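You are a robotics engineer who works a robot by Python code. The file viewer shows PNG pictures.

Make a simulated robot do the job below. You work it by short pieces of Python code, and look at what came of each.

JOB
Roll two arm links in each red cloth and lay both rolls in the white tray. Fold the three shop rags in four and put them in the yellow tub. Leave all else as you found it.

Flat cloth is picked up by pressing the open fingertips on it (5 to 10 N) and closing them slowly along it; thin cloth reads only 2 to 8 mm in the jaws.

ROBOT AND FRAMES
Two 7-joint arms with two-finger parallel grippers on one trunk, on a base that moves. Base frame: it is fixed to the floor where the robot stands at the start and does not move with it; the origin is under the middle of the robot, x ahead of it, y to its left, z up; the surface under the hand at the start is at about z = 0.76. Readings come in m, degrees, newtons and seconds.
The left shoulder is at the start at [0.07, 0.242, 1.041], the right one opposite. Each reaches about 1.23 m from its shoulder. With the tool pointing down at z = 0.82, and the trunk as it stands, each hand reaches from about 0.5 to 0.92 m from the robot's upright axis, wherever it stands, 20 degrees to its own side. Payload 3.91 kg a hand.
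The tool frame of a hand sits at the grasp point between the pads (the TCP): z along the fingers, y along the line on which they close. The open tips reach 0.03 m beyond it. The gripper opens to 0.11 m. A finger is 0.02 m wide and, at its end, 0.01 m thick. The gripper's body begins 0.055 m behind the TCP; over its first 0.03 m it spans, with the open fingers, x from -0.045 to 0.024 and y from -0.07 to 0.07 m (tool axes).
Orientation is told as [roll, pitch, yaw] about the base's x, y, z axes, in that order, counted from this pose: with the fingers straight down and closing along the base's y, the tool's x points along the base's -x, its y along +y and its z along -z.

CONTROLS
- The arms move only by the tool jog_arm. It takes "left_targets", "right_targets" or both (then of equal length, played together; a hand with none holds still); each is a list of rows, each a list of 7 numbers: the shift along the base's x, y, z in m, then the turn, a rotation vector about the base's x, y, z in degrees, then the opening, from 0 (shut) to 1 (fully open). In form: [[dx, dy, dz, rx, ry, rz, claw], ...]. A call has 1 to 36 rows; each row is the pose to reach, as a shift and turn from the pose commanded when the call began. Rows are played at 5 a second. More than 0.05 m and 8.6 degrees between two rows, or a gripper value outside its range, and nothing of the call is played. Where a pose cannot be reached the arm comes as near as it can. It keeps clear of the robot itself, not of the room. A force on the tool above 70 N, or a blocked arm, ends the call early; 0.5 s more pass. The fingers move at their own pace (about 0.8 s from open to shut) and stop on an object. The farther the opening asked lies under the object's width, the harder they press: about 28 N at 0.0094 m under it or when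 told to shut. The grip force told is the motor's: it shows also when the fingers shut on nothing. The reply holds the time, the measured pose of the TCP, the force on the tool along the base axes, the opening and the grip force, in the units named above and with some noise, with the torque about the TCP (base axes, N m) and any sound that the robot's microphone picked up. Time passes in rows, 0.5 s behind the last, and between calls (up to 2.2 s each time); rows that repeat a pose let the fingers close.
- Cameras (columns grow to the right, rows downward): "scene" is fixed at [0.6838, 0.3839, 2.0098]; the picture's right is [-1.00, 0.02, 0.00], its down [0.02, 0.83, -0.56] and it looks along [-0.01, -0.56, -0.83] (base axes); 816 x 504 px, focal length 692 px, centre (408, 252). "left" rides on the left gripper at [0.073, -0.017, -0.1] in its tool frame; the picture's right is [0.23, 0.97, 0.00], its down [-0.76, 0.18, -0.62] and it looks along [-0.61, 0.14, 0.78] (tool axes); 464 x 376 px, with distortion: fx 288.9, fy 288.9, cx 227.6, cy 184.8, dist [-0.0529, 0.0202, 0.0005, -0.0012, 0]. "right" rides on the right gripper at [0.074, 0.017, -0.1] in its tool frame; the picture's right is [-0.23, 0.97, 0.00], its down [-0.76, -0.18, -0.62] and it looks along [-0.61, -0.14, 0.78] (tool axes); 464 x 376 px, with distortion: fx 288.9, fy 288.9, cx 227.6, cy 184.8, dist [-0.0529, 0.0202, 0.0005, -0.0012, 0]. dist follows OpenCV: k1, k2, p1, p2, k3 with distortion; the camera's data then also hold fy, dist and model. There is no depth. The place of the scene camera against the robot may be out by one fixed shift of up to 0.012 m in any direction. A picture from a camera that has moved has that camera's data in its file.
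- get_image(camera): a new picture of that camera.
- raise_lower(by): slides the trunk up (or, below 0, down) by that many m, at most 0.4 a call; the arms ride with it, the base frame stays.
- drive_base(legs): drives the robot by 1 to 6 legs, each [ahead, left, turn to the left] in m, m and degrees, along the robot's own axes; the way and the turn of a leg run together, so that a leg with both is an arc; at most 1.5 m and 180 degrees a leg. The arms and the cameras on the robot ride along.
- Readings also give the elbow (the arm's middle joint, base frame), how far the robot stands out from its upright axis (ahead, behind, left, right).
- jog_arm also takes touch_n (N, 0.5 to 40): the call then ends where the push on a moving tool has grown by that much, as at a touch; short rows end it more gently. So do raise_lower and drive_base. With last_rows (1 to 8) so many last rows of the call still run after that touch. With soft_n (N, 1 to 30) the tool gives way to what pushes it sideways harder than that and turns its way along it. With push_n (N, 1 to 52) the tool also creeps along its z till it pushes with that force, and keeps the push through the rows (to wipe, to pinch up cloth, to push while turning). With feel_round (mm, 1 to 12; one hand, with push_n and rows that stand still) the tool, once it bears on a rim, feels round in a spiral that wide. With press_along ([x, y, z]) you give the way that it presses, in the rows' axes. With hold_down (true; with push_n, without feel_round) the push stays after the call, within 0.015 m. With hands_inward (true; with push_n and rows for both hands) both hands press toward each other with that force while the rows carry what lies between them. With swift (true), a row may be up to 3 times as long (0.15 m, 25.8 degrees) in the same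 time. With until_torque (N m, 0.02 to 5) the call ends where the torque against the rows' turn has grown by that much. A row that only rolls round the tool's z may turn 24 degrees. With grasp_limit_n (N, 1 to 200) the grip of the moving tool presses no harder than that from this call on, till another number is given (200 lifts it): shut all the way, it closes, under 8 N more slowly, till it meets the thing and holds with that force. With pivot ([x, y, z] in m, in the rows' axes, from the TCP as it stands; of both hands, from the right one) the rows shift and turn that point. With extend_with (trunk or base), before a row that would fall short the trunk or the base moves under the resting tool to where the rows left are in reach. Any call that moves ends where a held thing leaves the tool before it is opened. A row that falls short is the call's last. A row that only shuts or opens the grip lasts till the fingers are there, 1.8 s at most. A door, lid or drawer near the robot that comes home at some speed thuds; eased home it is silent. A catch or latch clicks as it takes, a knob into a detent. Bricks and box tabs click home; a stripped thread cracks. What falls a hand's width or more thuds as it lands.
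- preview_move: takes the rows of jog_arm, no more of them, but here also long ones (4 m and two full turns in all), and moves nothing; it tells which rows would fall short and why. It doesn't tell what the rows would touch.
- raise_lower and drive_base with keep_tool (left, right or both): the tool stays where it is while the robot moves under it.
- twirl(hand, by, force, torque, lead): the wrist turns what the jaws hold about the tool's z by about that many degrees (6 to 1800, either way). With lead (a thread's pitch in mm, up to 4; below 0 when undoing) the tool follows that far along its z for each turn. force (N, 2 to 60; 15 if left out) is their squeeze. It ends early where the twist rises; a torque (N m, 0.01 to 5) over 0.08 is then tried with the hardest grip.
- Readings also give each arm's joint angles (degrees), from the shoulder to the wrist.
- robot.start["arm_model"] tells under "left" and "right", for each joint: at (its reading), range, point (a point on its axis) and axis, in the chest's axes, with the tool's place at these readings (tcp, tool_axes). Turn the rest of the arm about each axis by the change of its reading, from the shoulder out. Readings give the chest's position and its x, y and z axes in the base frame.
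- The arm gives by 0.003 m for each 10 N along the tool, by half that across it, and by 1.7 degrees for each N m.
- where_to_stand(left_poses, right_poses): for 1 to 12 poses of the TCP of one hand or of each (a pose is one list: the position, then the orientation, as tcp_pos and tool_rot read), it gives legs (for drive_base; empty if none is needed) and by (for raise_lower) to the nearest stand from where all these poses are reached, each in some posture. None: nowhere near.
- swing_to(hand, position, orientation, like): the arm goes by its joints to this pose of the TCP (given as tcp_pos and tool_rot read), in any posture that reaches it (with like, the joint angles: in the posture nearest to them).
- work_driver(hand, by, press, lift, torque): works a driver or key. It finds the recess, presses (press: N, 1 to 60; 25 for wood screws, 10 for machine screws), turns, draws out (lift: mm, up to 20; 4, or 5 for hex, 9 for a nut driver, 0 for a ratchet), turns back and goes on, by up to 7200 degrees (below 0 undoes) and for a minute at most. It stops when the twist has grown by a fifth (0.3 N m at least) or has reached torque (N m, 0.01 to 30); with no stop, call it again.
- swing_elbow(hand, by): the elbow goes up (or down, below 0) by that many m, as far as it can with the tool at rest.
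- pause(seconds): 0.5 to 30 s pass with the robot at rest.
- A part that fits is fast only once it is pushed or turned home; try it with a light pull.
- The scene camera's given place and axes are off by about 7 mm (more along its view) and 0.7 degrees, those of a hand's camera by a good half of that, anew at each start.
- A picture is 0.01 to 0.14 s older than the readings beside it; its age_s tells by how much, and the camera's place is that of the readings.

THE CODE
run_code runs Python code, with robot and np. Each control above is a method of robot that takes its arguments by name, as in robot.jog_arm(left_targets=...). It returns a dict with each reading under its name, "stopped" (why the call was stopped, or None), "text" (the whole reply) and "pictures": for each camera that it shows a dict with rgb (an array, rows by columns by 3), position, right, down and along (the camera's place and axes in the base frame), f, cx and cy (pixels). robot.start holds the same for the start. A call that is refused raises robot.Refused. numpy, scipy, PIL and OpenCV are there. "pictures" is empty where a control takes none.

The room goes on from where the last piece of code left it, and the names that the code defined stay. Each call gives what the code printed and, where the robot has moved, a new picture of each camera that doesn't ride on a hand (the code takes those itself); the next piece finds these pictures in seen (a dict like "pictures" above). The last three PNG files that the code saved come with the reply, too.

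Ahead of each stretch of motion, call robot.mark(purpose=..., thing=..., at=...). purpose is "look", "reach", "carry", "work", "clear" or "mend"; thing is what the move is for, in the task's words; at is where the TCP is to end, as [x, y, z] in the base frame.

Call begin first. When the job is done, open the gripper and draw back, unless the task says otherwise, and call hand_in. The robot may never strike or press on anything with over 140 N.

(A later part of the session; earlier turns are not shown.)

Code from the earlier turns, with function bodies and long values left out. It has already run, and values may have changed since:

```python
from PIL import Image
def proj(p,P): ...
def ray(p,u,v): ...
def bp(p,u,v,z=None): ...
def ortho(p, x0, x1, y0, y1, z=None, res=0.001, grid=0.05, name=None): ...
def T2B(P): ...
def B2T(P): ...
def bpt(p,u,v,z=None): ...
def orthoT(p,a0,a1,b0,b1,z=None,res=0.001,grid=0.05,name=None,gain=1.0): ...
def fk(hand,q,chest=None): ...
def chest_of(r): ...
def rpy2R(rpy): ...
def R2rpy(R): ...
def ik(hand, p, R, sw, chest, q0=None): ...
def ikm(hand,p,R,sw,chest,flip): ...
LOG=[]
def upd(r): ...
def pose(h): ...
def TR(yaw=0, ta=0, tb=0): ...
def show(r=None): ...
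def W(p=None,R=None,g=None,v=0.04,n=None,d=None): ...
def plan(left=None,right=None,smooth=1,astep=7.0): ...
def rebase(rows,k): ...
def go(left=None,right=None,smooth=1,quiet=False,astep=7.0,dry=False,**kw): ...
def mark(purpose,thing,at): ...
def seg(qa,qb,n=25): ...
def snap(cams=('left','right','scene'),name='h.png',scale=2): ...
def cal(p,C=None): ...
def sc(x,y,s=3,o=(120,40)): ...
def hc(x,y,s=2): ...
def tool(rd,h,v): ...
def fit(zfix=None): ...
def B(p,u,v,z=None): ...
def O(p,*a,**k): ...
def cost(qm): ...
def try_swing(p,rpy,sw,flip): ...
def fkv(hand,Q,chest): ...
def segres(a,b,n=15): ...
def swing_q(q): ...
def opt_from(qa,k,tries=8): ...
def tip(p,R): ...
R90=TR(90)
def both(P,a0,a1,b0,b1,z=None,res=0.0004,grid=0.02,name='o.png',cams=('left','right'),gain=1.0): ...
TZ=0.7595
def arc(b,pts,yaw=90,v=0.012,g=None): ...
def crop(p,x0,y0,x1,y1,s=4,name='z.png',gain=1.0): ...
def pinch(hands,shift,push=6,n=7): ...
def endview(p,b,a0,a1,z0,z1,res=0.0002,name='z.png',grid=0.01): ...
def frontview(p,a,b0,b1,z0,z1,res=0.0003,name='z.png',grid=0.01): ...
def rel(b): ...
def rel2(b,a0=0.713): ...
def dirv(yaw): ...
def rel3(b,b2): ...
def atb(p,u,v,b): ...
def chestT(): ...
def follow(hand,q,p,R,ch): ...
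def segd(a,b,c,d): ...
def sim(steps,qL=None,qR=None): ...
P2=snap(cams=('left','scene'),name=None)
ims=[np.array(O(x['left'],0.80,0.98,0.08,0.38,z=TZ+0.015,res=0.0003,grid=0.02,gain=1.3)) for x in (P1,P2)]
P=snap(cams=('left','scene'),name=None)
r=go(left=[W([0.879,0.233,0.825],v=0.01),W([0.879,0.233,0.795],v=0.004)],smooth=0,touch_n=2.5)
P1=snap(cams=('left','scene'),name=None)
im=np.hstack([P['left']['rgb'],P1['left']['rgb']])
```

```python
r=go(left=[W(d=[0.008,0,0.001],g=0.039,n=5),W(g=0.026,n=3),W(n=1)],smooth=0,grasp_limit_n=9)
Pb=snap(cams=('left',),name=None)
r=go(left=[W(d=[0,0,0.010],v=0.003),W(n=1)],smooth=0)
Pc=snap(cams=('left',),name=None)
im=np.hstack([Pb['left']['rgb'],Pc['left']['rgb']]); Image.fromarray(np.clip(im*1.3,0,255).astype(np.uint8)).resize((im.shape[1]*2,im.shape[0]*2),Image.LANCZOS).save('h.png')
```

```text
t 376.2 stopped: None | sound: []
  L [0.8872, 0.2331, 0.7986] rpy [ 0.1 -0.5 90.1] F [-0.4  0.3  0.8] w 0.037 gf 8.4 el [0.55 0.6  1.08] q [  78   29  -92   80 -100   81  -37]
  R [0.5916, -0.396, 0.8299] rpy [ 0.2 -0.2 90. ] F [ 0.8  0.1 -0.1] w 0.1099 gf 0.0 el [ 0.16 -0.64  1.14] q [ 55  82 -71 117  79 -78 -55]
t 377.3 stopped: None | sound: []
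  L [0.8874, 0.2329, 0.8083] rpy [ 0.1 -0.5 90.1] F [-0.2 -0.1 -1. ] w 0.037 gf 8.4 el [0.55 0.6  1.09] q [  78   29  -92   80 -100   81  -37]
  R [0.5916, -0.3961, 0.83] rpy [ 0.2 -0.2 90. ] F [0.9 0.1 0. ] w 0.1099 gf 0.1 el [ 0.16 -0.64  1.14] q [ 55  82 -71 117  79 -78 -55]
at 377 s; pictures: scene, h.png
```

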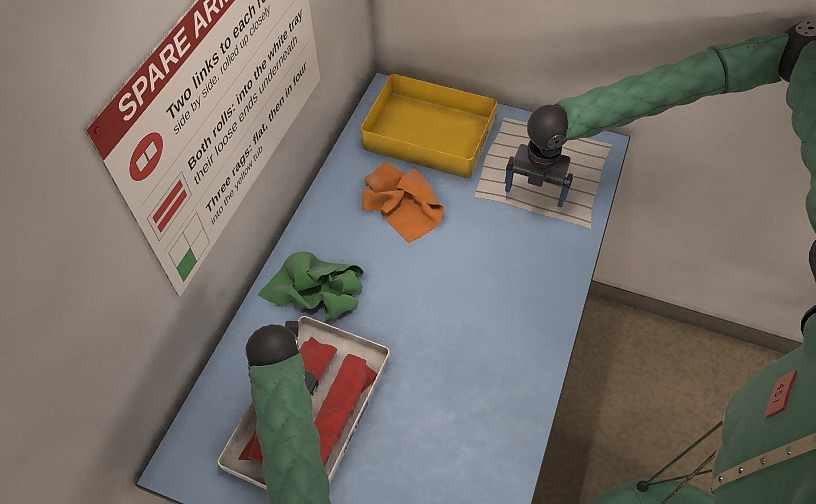

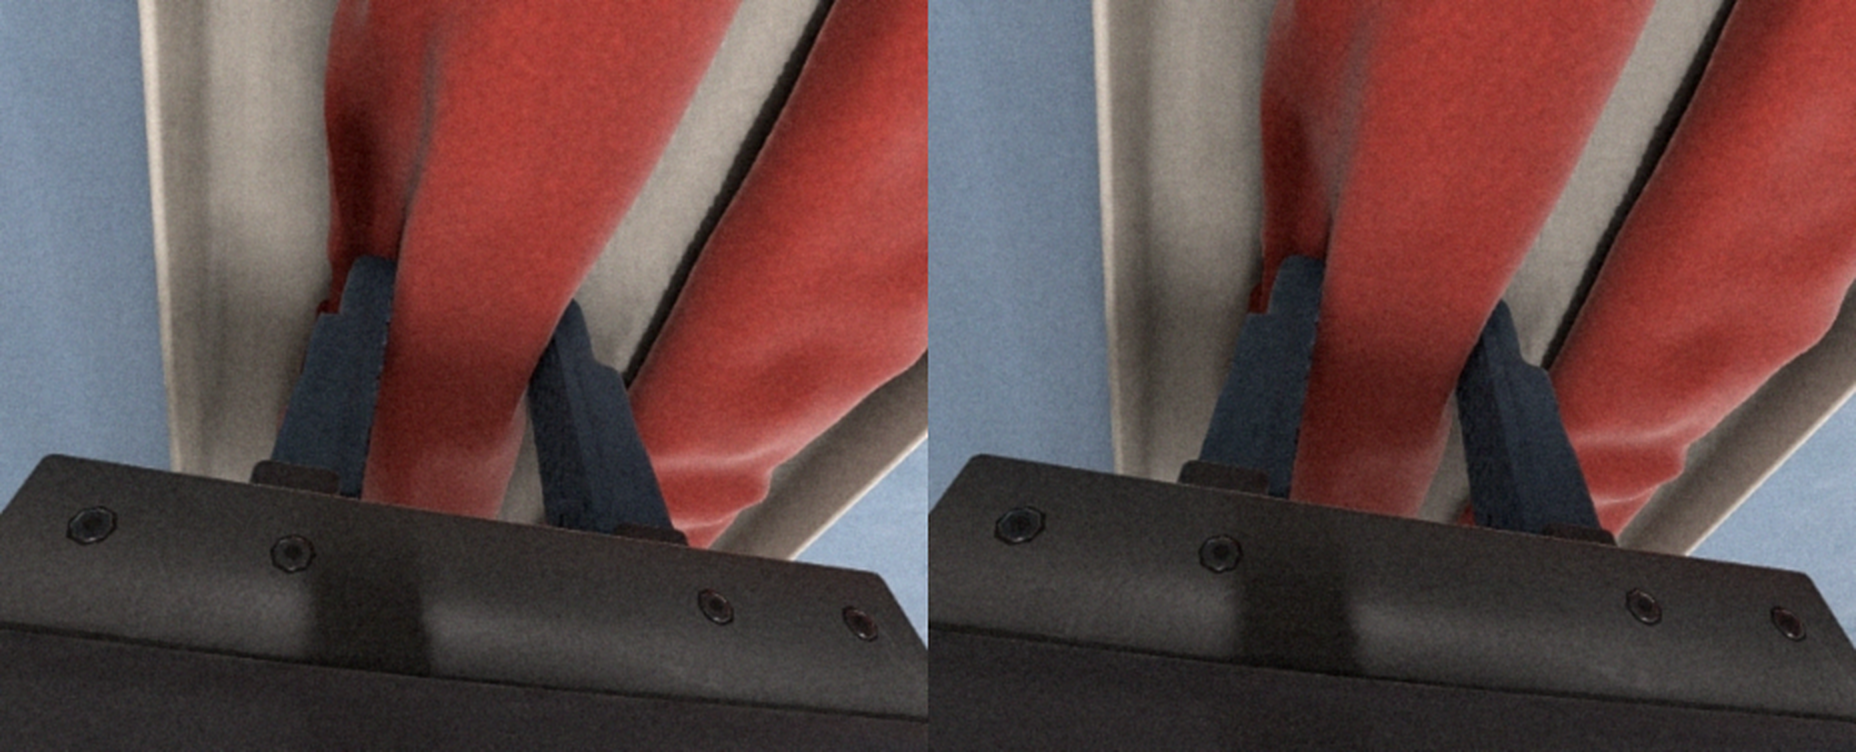

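```python
Rt=TR(90,-22)
ws=[W([0.885,0.233,0.835],g=0.01,v=0.01),W([0.86,0.233,0.868],v=0.015),W(tip([0.77,0.233,TZ+0.085],TR(90,-12)),TR(90,-12),v=0.022),W(tip([0.705,0.233,TZ+0.08],Rt),Rt,v=0.02),W(tip([0.688,0.233,TZ+0.066],Rt),Rt,v=0.012),W(tip([0.69,0.233,TZ+0.052],Rt),Rt,v=0.01)]
r=go(left=ws)
P=snap(cams=('left','scene'),name='h.png')
crop(P['scene'],270,320,440,504,6,'z.png',1.2)
```

```text
t 381.7 stopped: None | sound: []
  L [0.7007, 0.2334, 0.8396] rpy [21.8  0.1 90.1] F [-0.3 -0.3 -0.4] w 0.037 gf 8.4 el [0.51 0.67 1.08] q [ 77  36 -90 100 -83  93 -26]
  R [0.5916, -0.396, 0.8299] rpy [ 0.2 -0.2 90. ] F [ 0.8  0.1 -0.2] w 0.1099 gf 0.0 el [ 0.16 -0.64  1.14] q [ 55  82 -71 117  79 -78 -55]
at 382 s; pictures: scene, h.png, z.png
```

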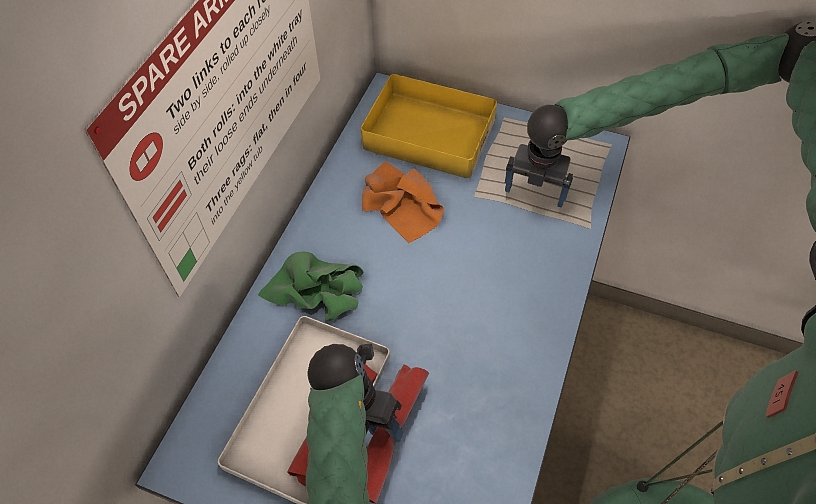

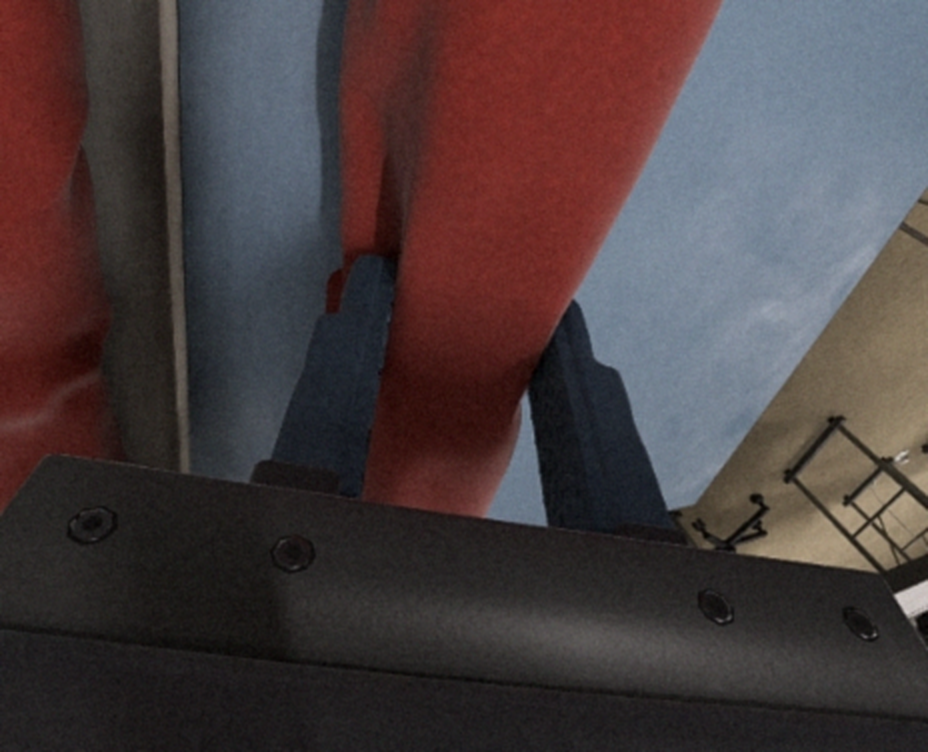

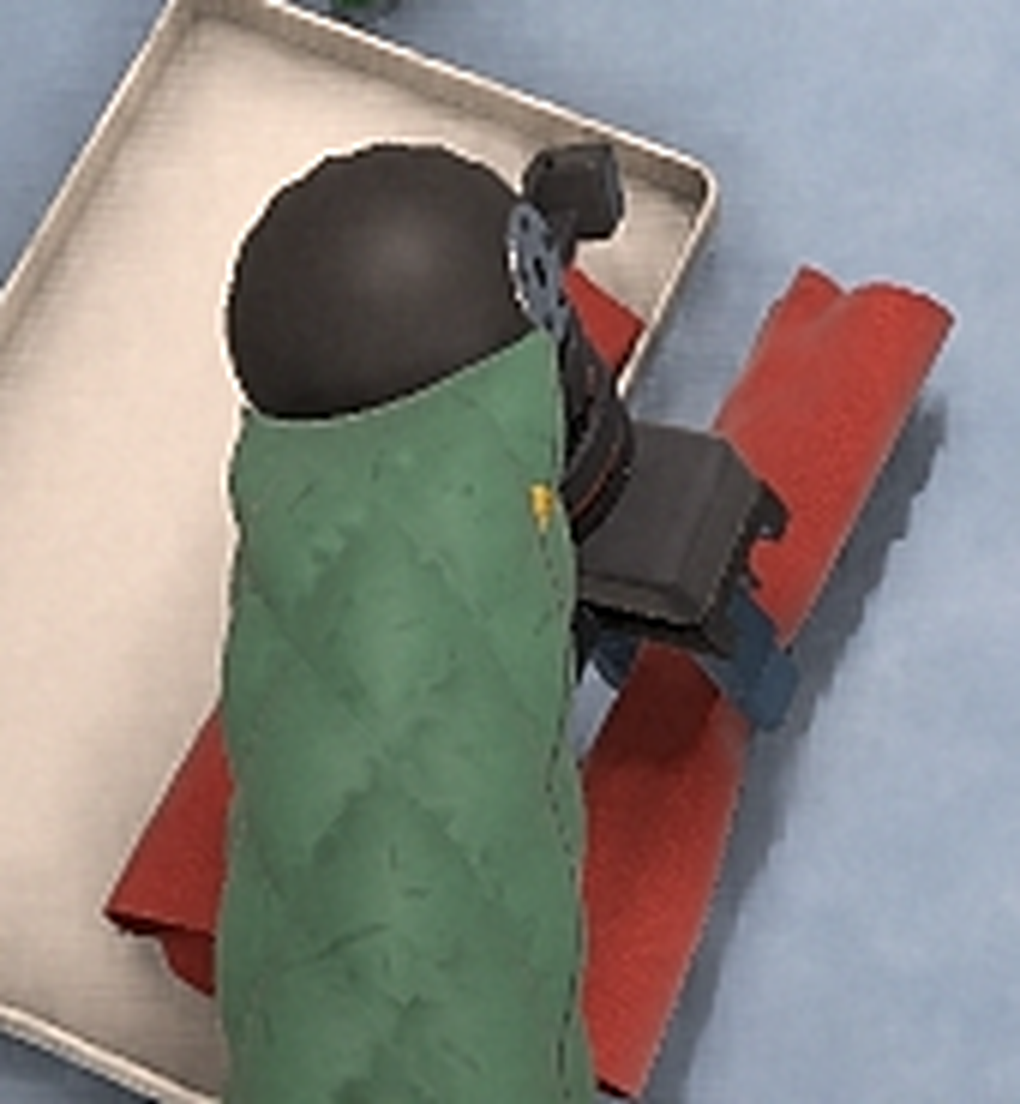

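```python
mark('carry','roll 1 into the white tray',[0.905,0.233,0.80])
pts=[(0.70,0.047,-22),(0.745,0.044,-22),(0.775,0.047,-22),(0.80,0.048,-22)]
r=go(left=[W(tip([a,0.233,TZ+z],TR(90,t)),TR(90,t),v=0.011) for a,z,t in pts],smooth=1,quiet=True)
P=snap(cams=('left','scene'),name=None)
a=np.array(O(P['scene'],0.72,0.96,0.04,0.40,z=TZ+0.03,res=0.0004,grid=0.02,gain=1.3))
pts=[(0.83,0.047,-22),(0.85,0.036,-22),(0.868,0.025,-22),(0.892,0.022,-18)]
r=go(left=[W(tip([a_,0.233,TZ+z],TR(90,t)),TR(90,t),v=0.009) for a_,z,t in pts],smooth=1)
P1=snap(cams=('left','scene'),name=None)
b=np.array(O(P1['scene'],0.72,0.96,0.04,0.40,z=TZ+0.01,res=0.0004,grid=0.02,gain=1.3))
Image.fromarray(np.hstack([a,b])).save('s.png')
im=np.hstack([P['left']['rgb'],P1['left']['rgb']]); Image.fromarray(np.clip(im*1.3,0,255).astype(np.uint8)).resize((im.shape[1]*2,im.shape[0]*2),Image.LANCZOS).save('h.png')
```

```text
t 388.1 stopped: None | sound: []
  L [0.9011, 0.2319, 0.8093] rpy [18.1 -0.1 90.1] F [-0.5 -0.4 -0.9] w 0.037 gf 7.7 el [0.57 0.55 1.08] q [ 78  23 -90  66 -86  94 -47]
  R [0.5917, -0.3961, 0.8298] rpy [ 0.2 -0.2 90. ] F [ 0.9  0.  -0.2] w 0.1099 gf 0.1 el [ 0.16 -0.64  1.14] q [ 55  82 -71 117  79 -78 -55]
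at 388 s; pictures: scene, s.png, h.png
```

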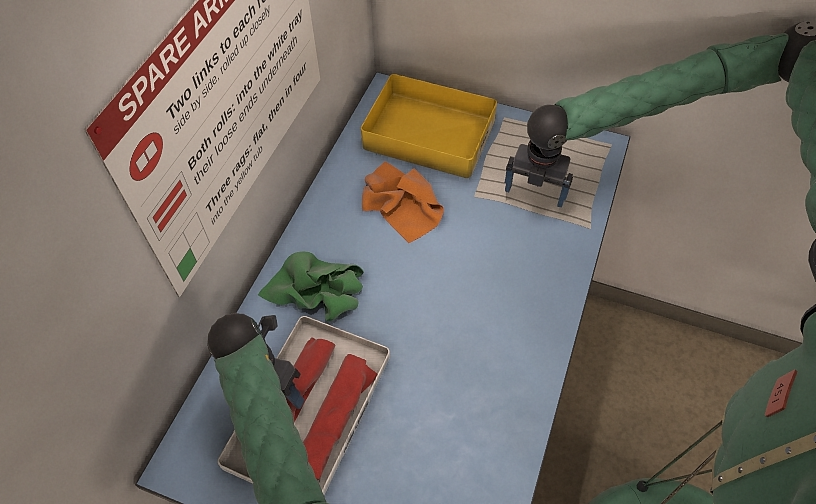

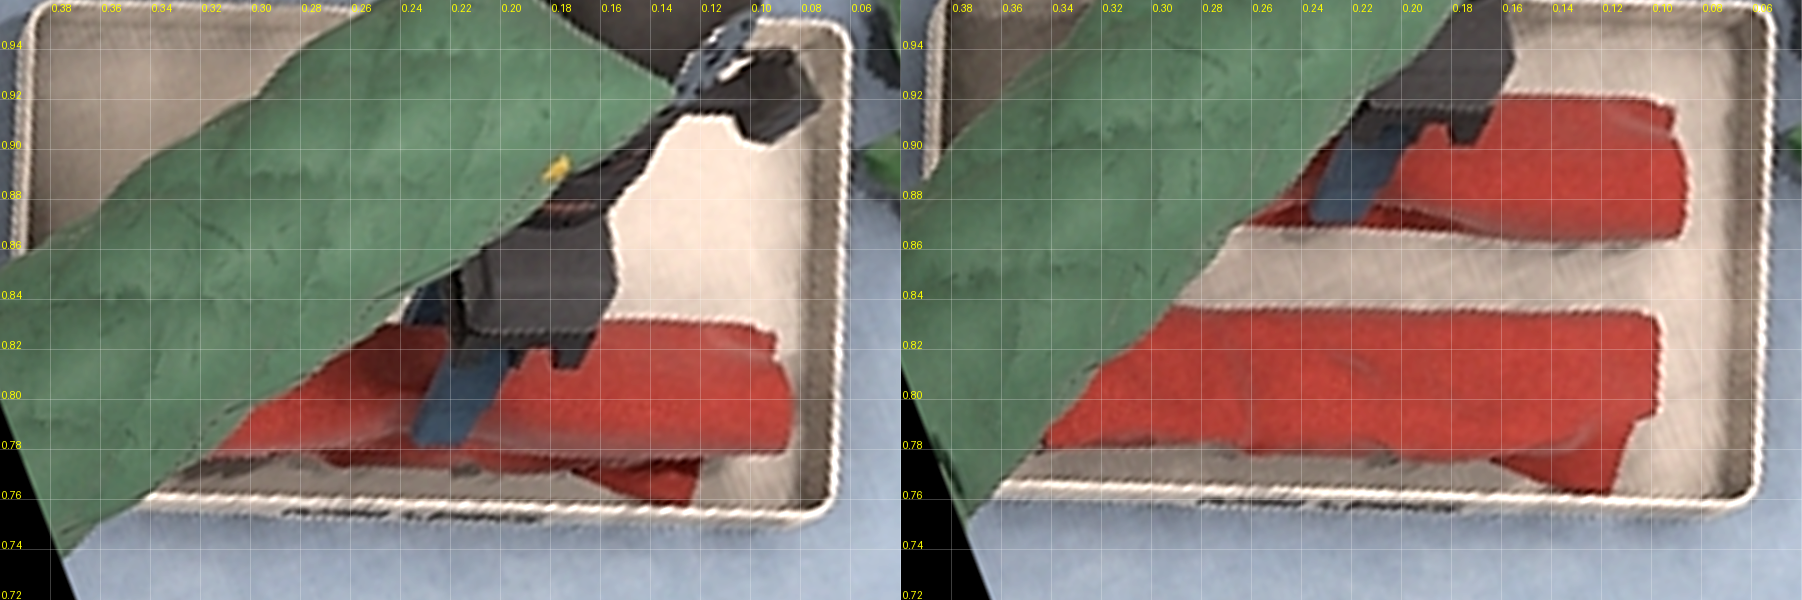

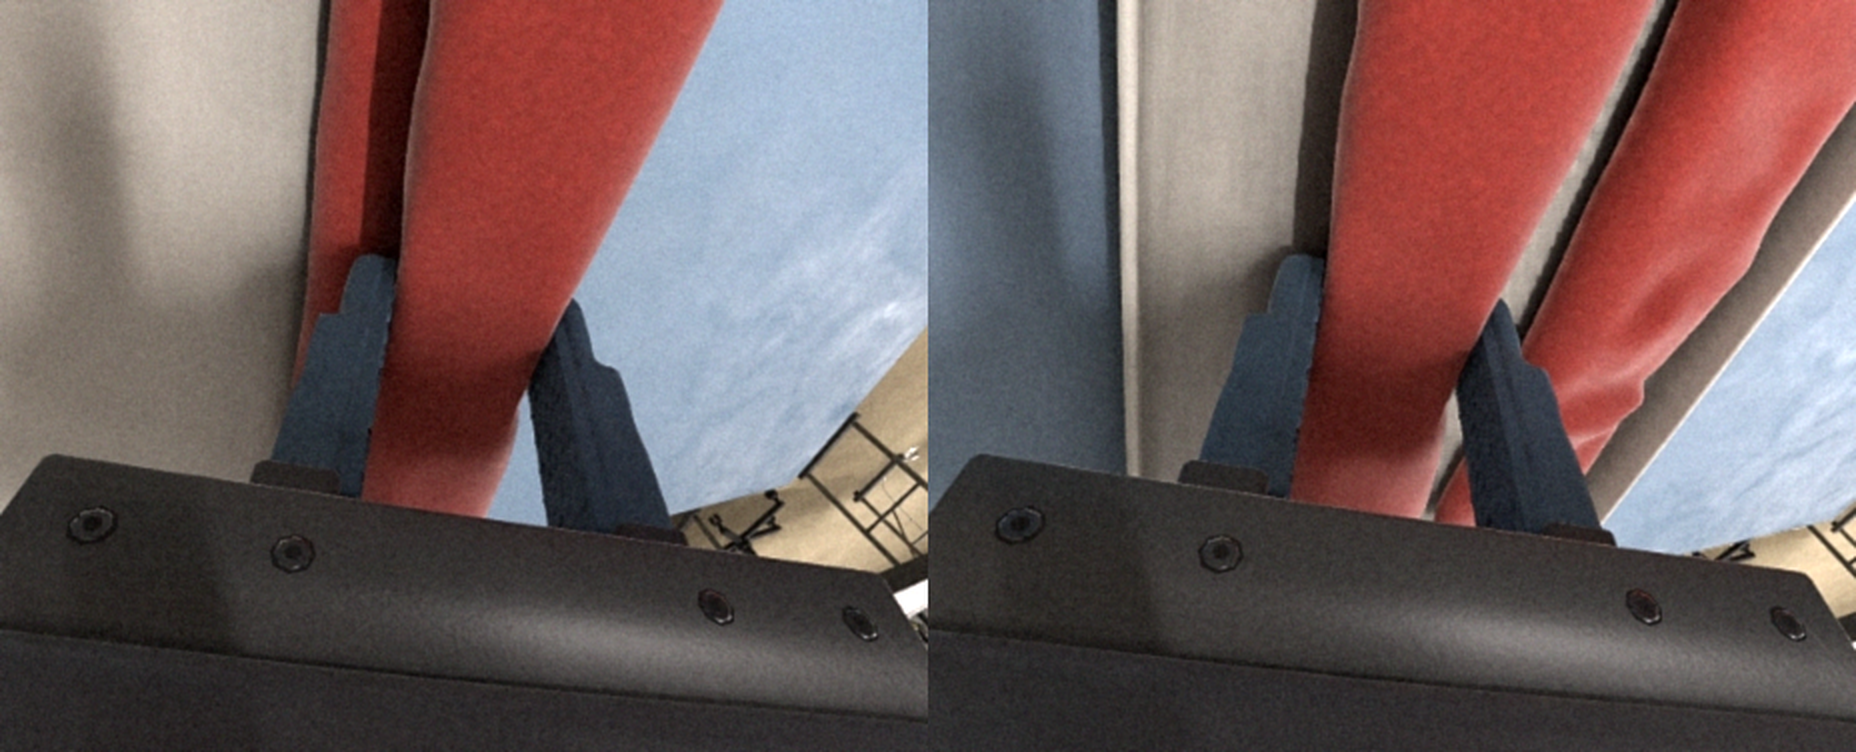

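```python
r=go(left=[W(tip([0.902,0.233,TZ+0.019],TR(90,-9)),TR(90,-9),v=0.006),W(tip([0.909,0.233,TZ+0.016],R90),R90,v=0.006)],smooth=0,quiet=True)
r=go(left=[W(d=[0,0,-0.012],v=0.002)],smooth=0,touch_n=2.0)
P=snap(cams=('left','scene'),name=None)
mark('work','roll 1: roll it back onto its loose end',[0.875,0.233,0.816])
r=go(left=[W(g=0.05,n=3),W(d=[0,0,0.035],v=0.012),W([0.917,0.233,0.84],TR(0),g=0.11,v=0.02)],astep=8.3)
P1=snap(cams=('left','scene'),name=None)
a=np.array(O(P['scene'],0.78,0.98,0.04,0.40,z=TZ+0.01,res=0.0004,grid=0.02,gain=1.3)); b=np.array(O(P1['scene'],0.78,0.98,0.04,0.40,z=TZ+0.01,res=0.0004,grid=0.02,gain=1.3))
Image.fromarray(np.hstack([a,b])).save('s.png')
O(P1['left'],0.80,1.0,0.08,0.38,z=TZ+0.01,res=0.00025,grid=0.02,name='o.png',gain=1.3)
```

```text
t 391.2 stopped: stopped in row 6 (left hand): the force on the tool changed by as much as was asked; the commanded pose now lies on the row's line, as far along as the tool got | sound: []
  L [0.9094, 0.2329, 0.7976] rpy [-0.1 -0.2 89.9] F [-0.2 -0.3  2.1] w 0.0215 gf 4.3 el [0.56 0.59 1.09] q [ 78  27 -92  76 -99  80 -40]
  R [0.5916, -0.396, 0.8299] rpy [ 0.2 -0.2 90. ] F [ 0.6  0.4 -0.1] w 0.1099 gf 0.1 el [ 0.16 -0.64  1.14] q [ 55  82 -71 117  79 -78 -55]
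t 395.6 stopped: None | sound: []
  L [0.9166, 0.2332, 0.8396] rpy [0.2 0.2 0. ] F [-0.2  0.  -0.3] w 0.1099 gf 0.0 el [0.56 0.59 1.12] q [  82   27  -94   76  -96   81 -130]
  R [0.5916, -0.396, 0.83] rpy [ 0.2 -0.2 90. ] F [0.6 0.4 0.1] w 0.1099 gf 0.1 el [ 0.16 -0.64  1.14] q [ 55  82 -71 117  79 -78 -55]
at 396 s; pictures: scene, s.png, o.png
```

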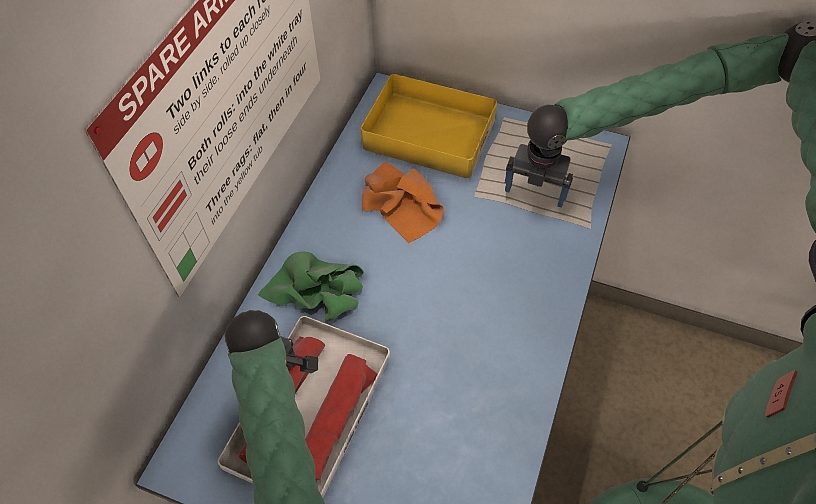

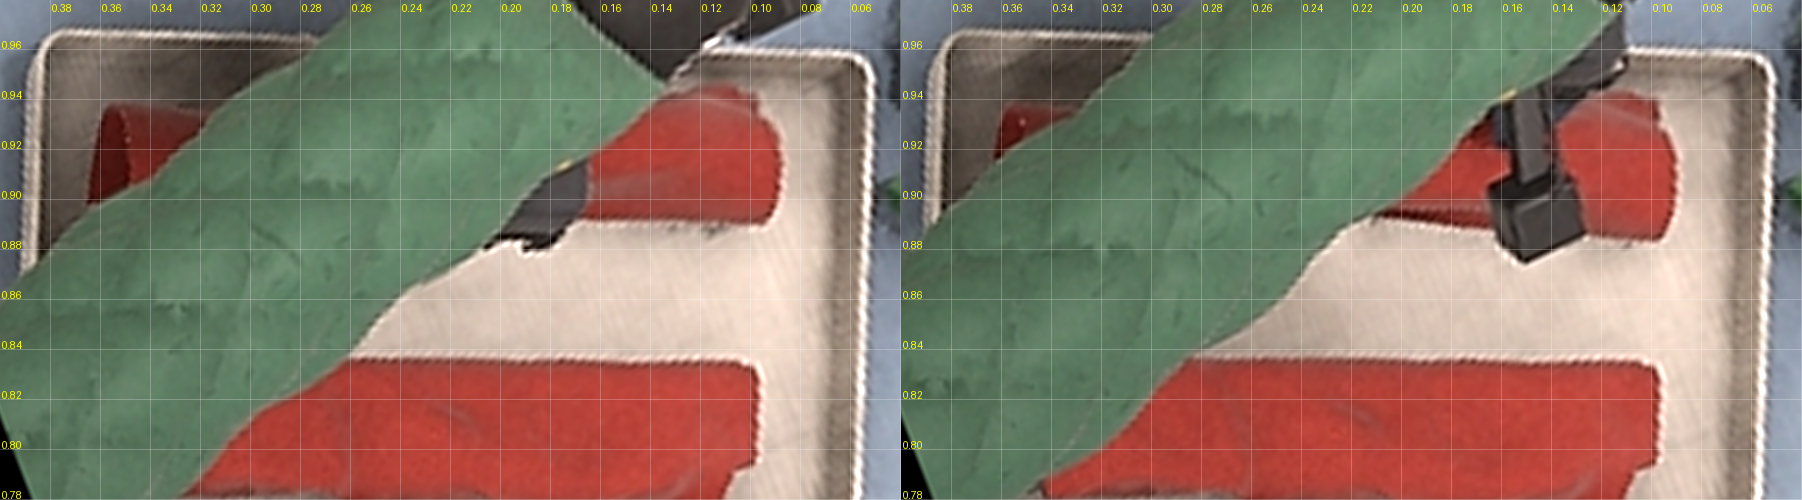

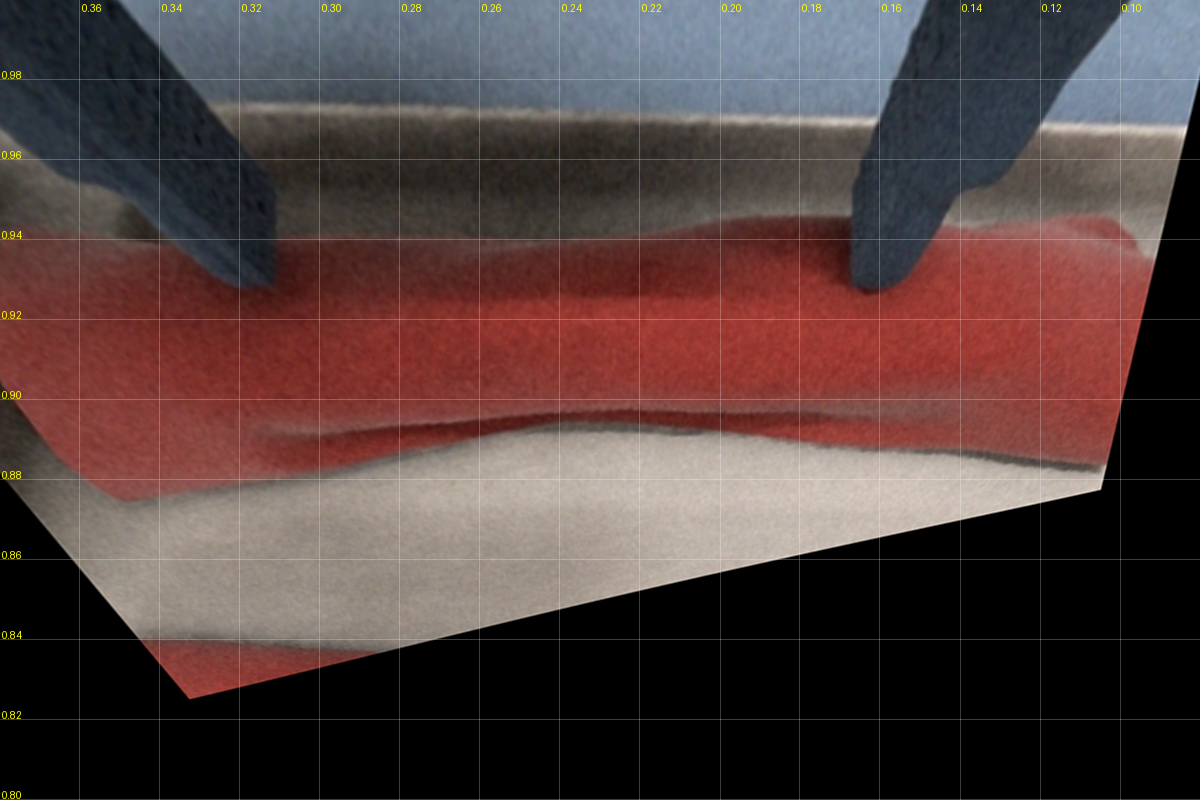

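```python
r=go(left=[W([0.885,0.233,0.845],v=0.014),W([0.879,0.233,0.832],v=0.008),W([0.880,0.233,0.8215],v=0.005)],quiet=True)
P=snap(cams=('left','scene'),name=None)
r=go(left=[W([0.912,0.233,0.8215],v=0.003)],smooth=0,touch_n=3)
P1=snap(cams=('left','scene'),name=None)
ims=[np.array(O(x['left'],0.82,1.0,0.08,0.40,z=TZ+0.015,res=0.0003,grid=0.02,gain=1.3)) for x in (P,P1)]
Image.fromarray(np.vstack(ims)).save('o.png')
im=np.hstack([P['left']['rgb'],P1['left']['rgb']]); Image.fromarray(np.clip(im*1.3,0,255).astype(np.uint8)).resize((im.shape[1]*2,im.shape[0]*2),Image.LANCZOS).save('h.png')
O(P1['scene'],0.74,0.98,0.04,0.40,z=TZ+0.015,res=0.0004,grid=0.02,name='s.png',gain=1.2)
```

```text
t 400.3 stopped: None | sound: []
  L [0.9123, 0.2325, 0.8211] rpy [0.2 0.3 0. ] F [-0.6 -0.3 -0.2] w 0.1099 gf 0.0 el [0.56 0.59 1.11] q [  81   27  -94   76  -96   80 -130]
  R [0.5916, -0.3961, 0.8298] rpy [ 0.2 -0.2 90. ] F [0.6 0.3 0. ] w 0.1099 gf 0.1 el [ 0.16 -0.64  1.14] q [ 55  82 -71 117  79 -78 -55]
at 400 s; pictures: scene, o.png, h.png, s.png
```

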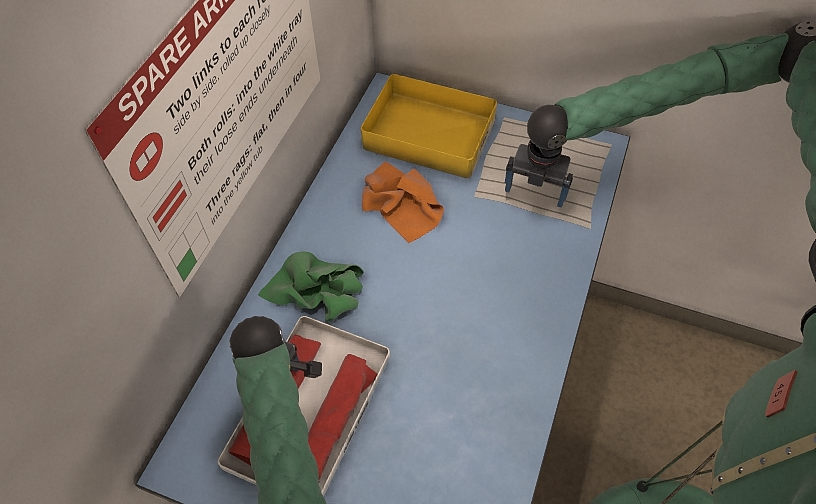

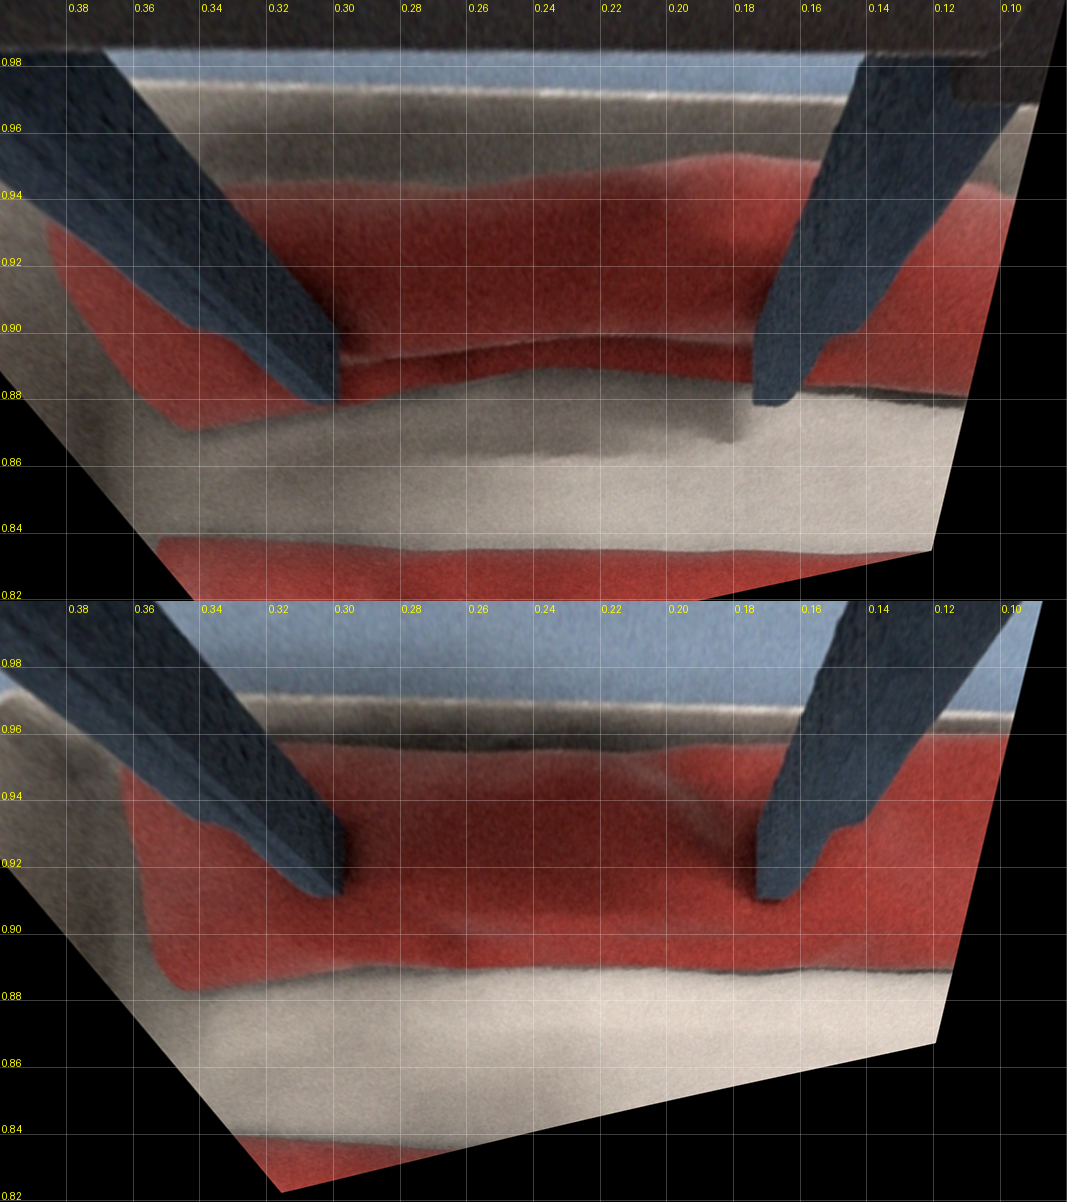

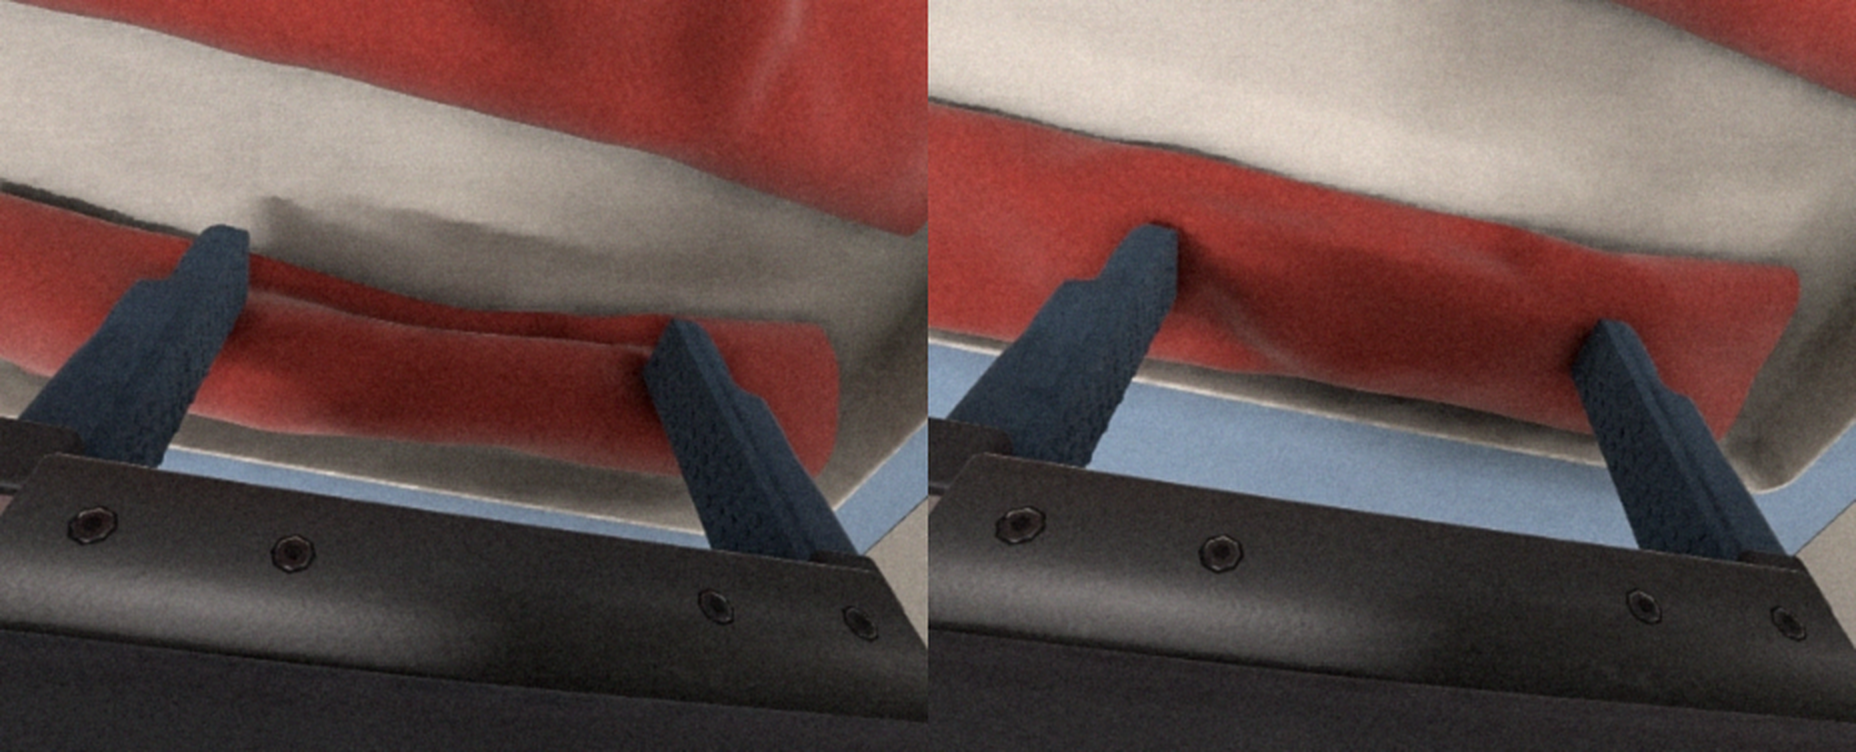

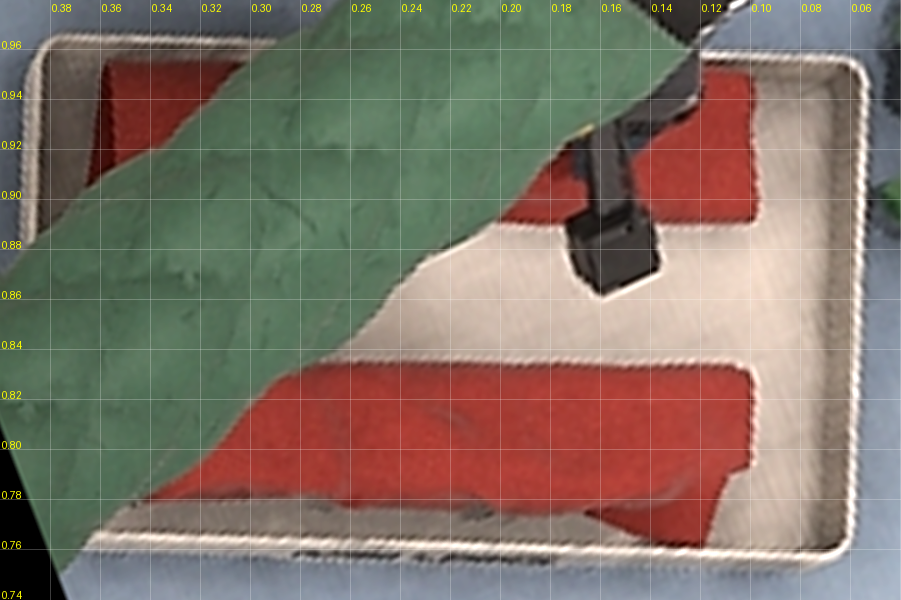

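```python
r=go(left=[W([0.916,0.233,0.829],v=0.008),W([0.931,0.233,0.827],v=0.01)],quiet=True)
r=go(left=[W([0.931,0.233,0.808],v=0.003)],smooth=0,touch_n=1.5)
P=snap(cams=('left','scene'),name=None)
if r['stopped']:
    r=go(left=[W(n=1),W(d=[-0.030,0,0],v=0.003)],smooth=0,push_n=2)
P1=snap(cams=('left','scene'),name=None)
ims=[np.array(O(x['left'],0.82,1.0,0.08,0.40,z=TZ+0.015,res=0.0003,grid=0.02,gain=1.3)) for x in (P,P1)]
Image.fromarray(np.vstack(ims)).save('o.png')
im=np.hstack([P['left']['rgb'],P1['left']['rgb']]); Image.fromarray(np.clip(im*1.3,0,255).astype(np.uint8)).resize((im.shape[1]*2,im.shape[0]*2),Image.LANCZOS).save('h.png')
O(P1['scene'],0.74,0.98,0.04,0.40,z=TZ+0.015,res=0.0004,grid=0.02,name='s.png',gain=1.2)
```

```text
t 403.4 stopped: stopped in row 6 (left hand): the force on the tool changed by as much as was asked; the commanded pose now lies on the row's line, as far along as the tool got | sound: []
  L [0.9311, 0.2334, 0.8163] rpy [0.1 0.2 0.1] F [-0.2 -0.2  0.6] w 0.1099 gf 0.1 el [0.57 0.58 1.1 ] q [  80   26  -94   73  -96   80 -132]
  R [0.5917, -0.396, 0.8297] rpy [ 0.3 -0.2 90. ] F [0.7 0.4 0.1] w 0.1099 gf 0.0 el [ 0.16 -0.64  1.14] q [ 55  82 -71 117  79 -78 -55]
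t 405.9 stopped: None | sound: []
  L [0.9006, 0.2334, 0.8151] rpy [0.3 0.2 0. ] F [-0.1 -0.4  0.8] w 0.1099 gf 0.0 el [0.56 0.6  1.1 ] q [  80   28  -94   78  -97   80 -129]
  R [0.5914, -0.3959, 0.8301] rpy [ 0.2 -0.2 90. ] F [0.7 0.4 0.2] w 0.1099 gf 0.1 el [ 0.16 -0.64  1.14] q [ 55  82 -71 117  79 -78 -55]
at 406 s; pictures: scene, o.png, h.png, s.png
```

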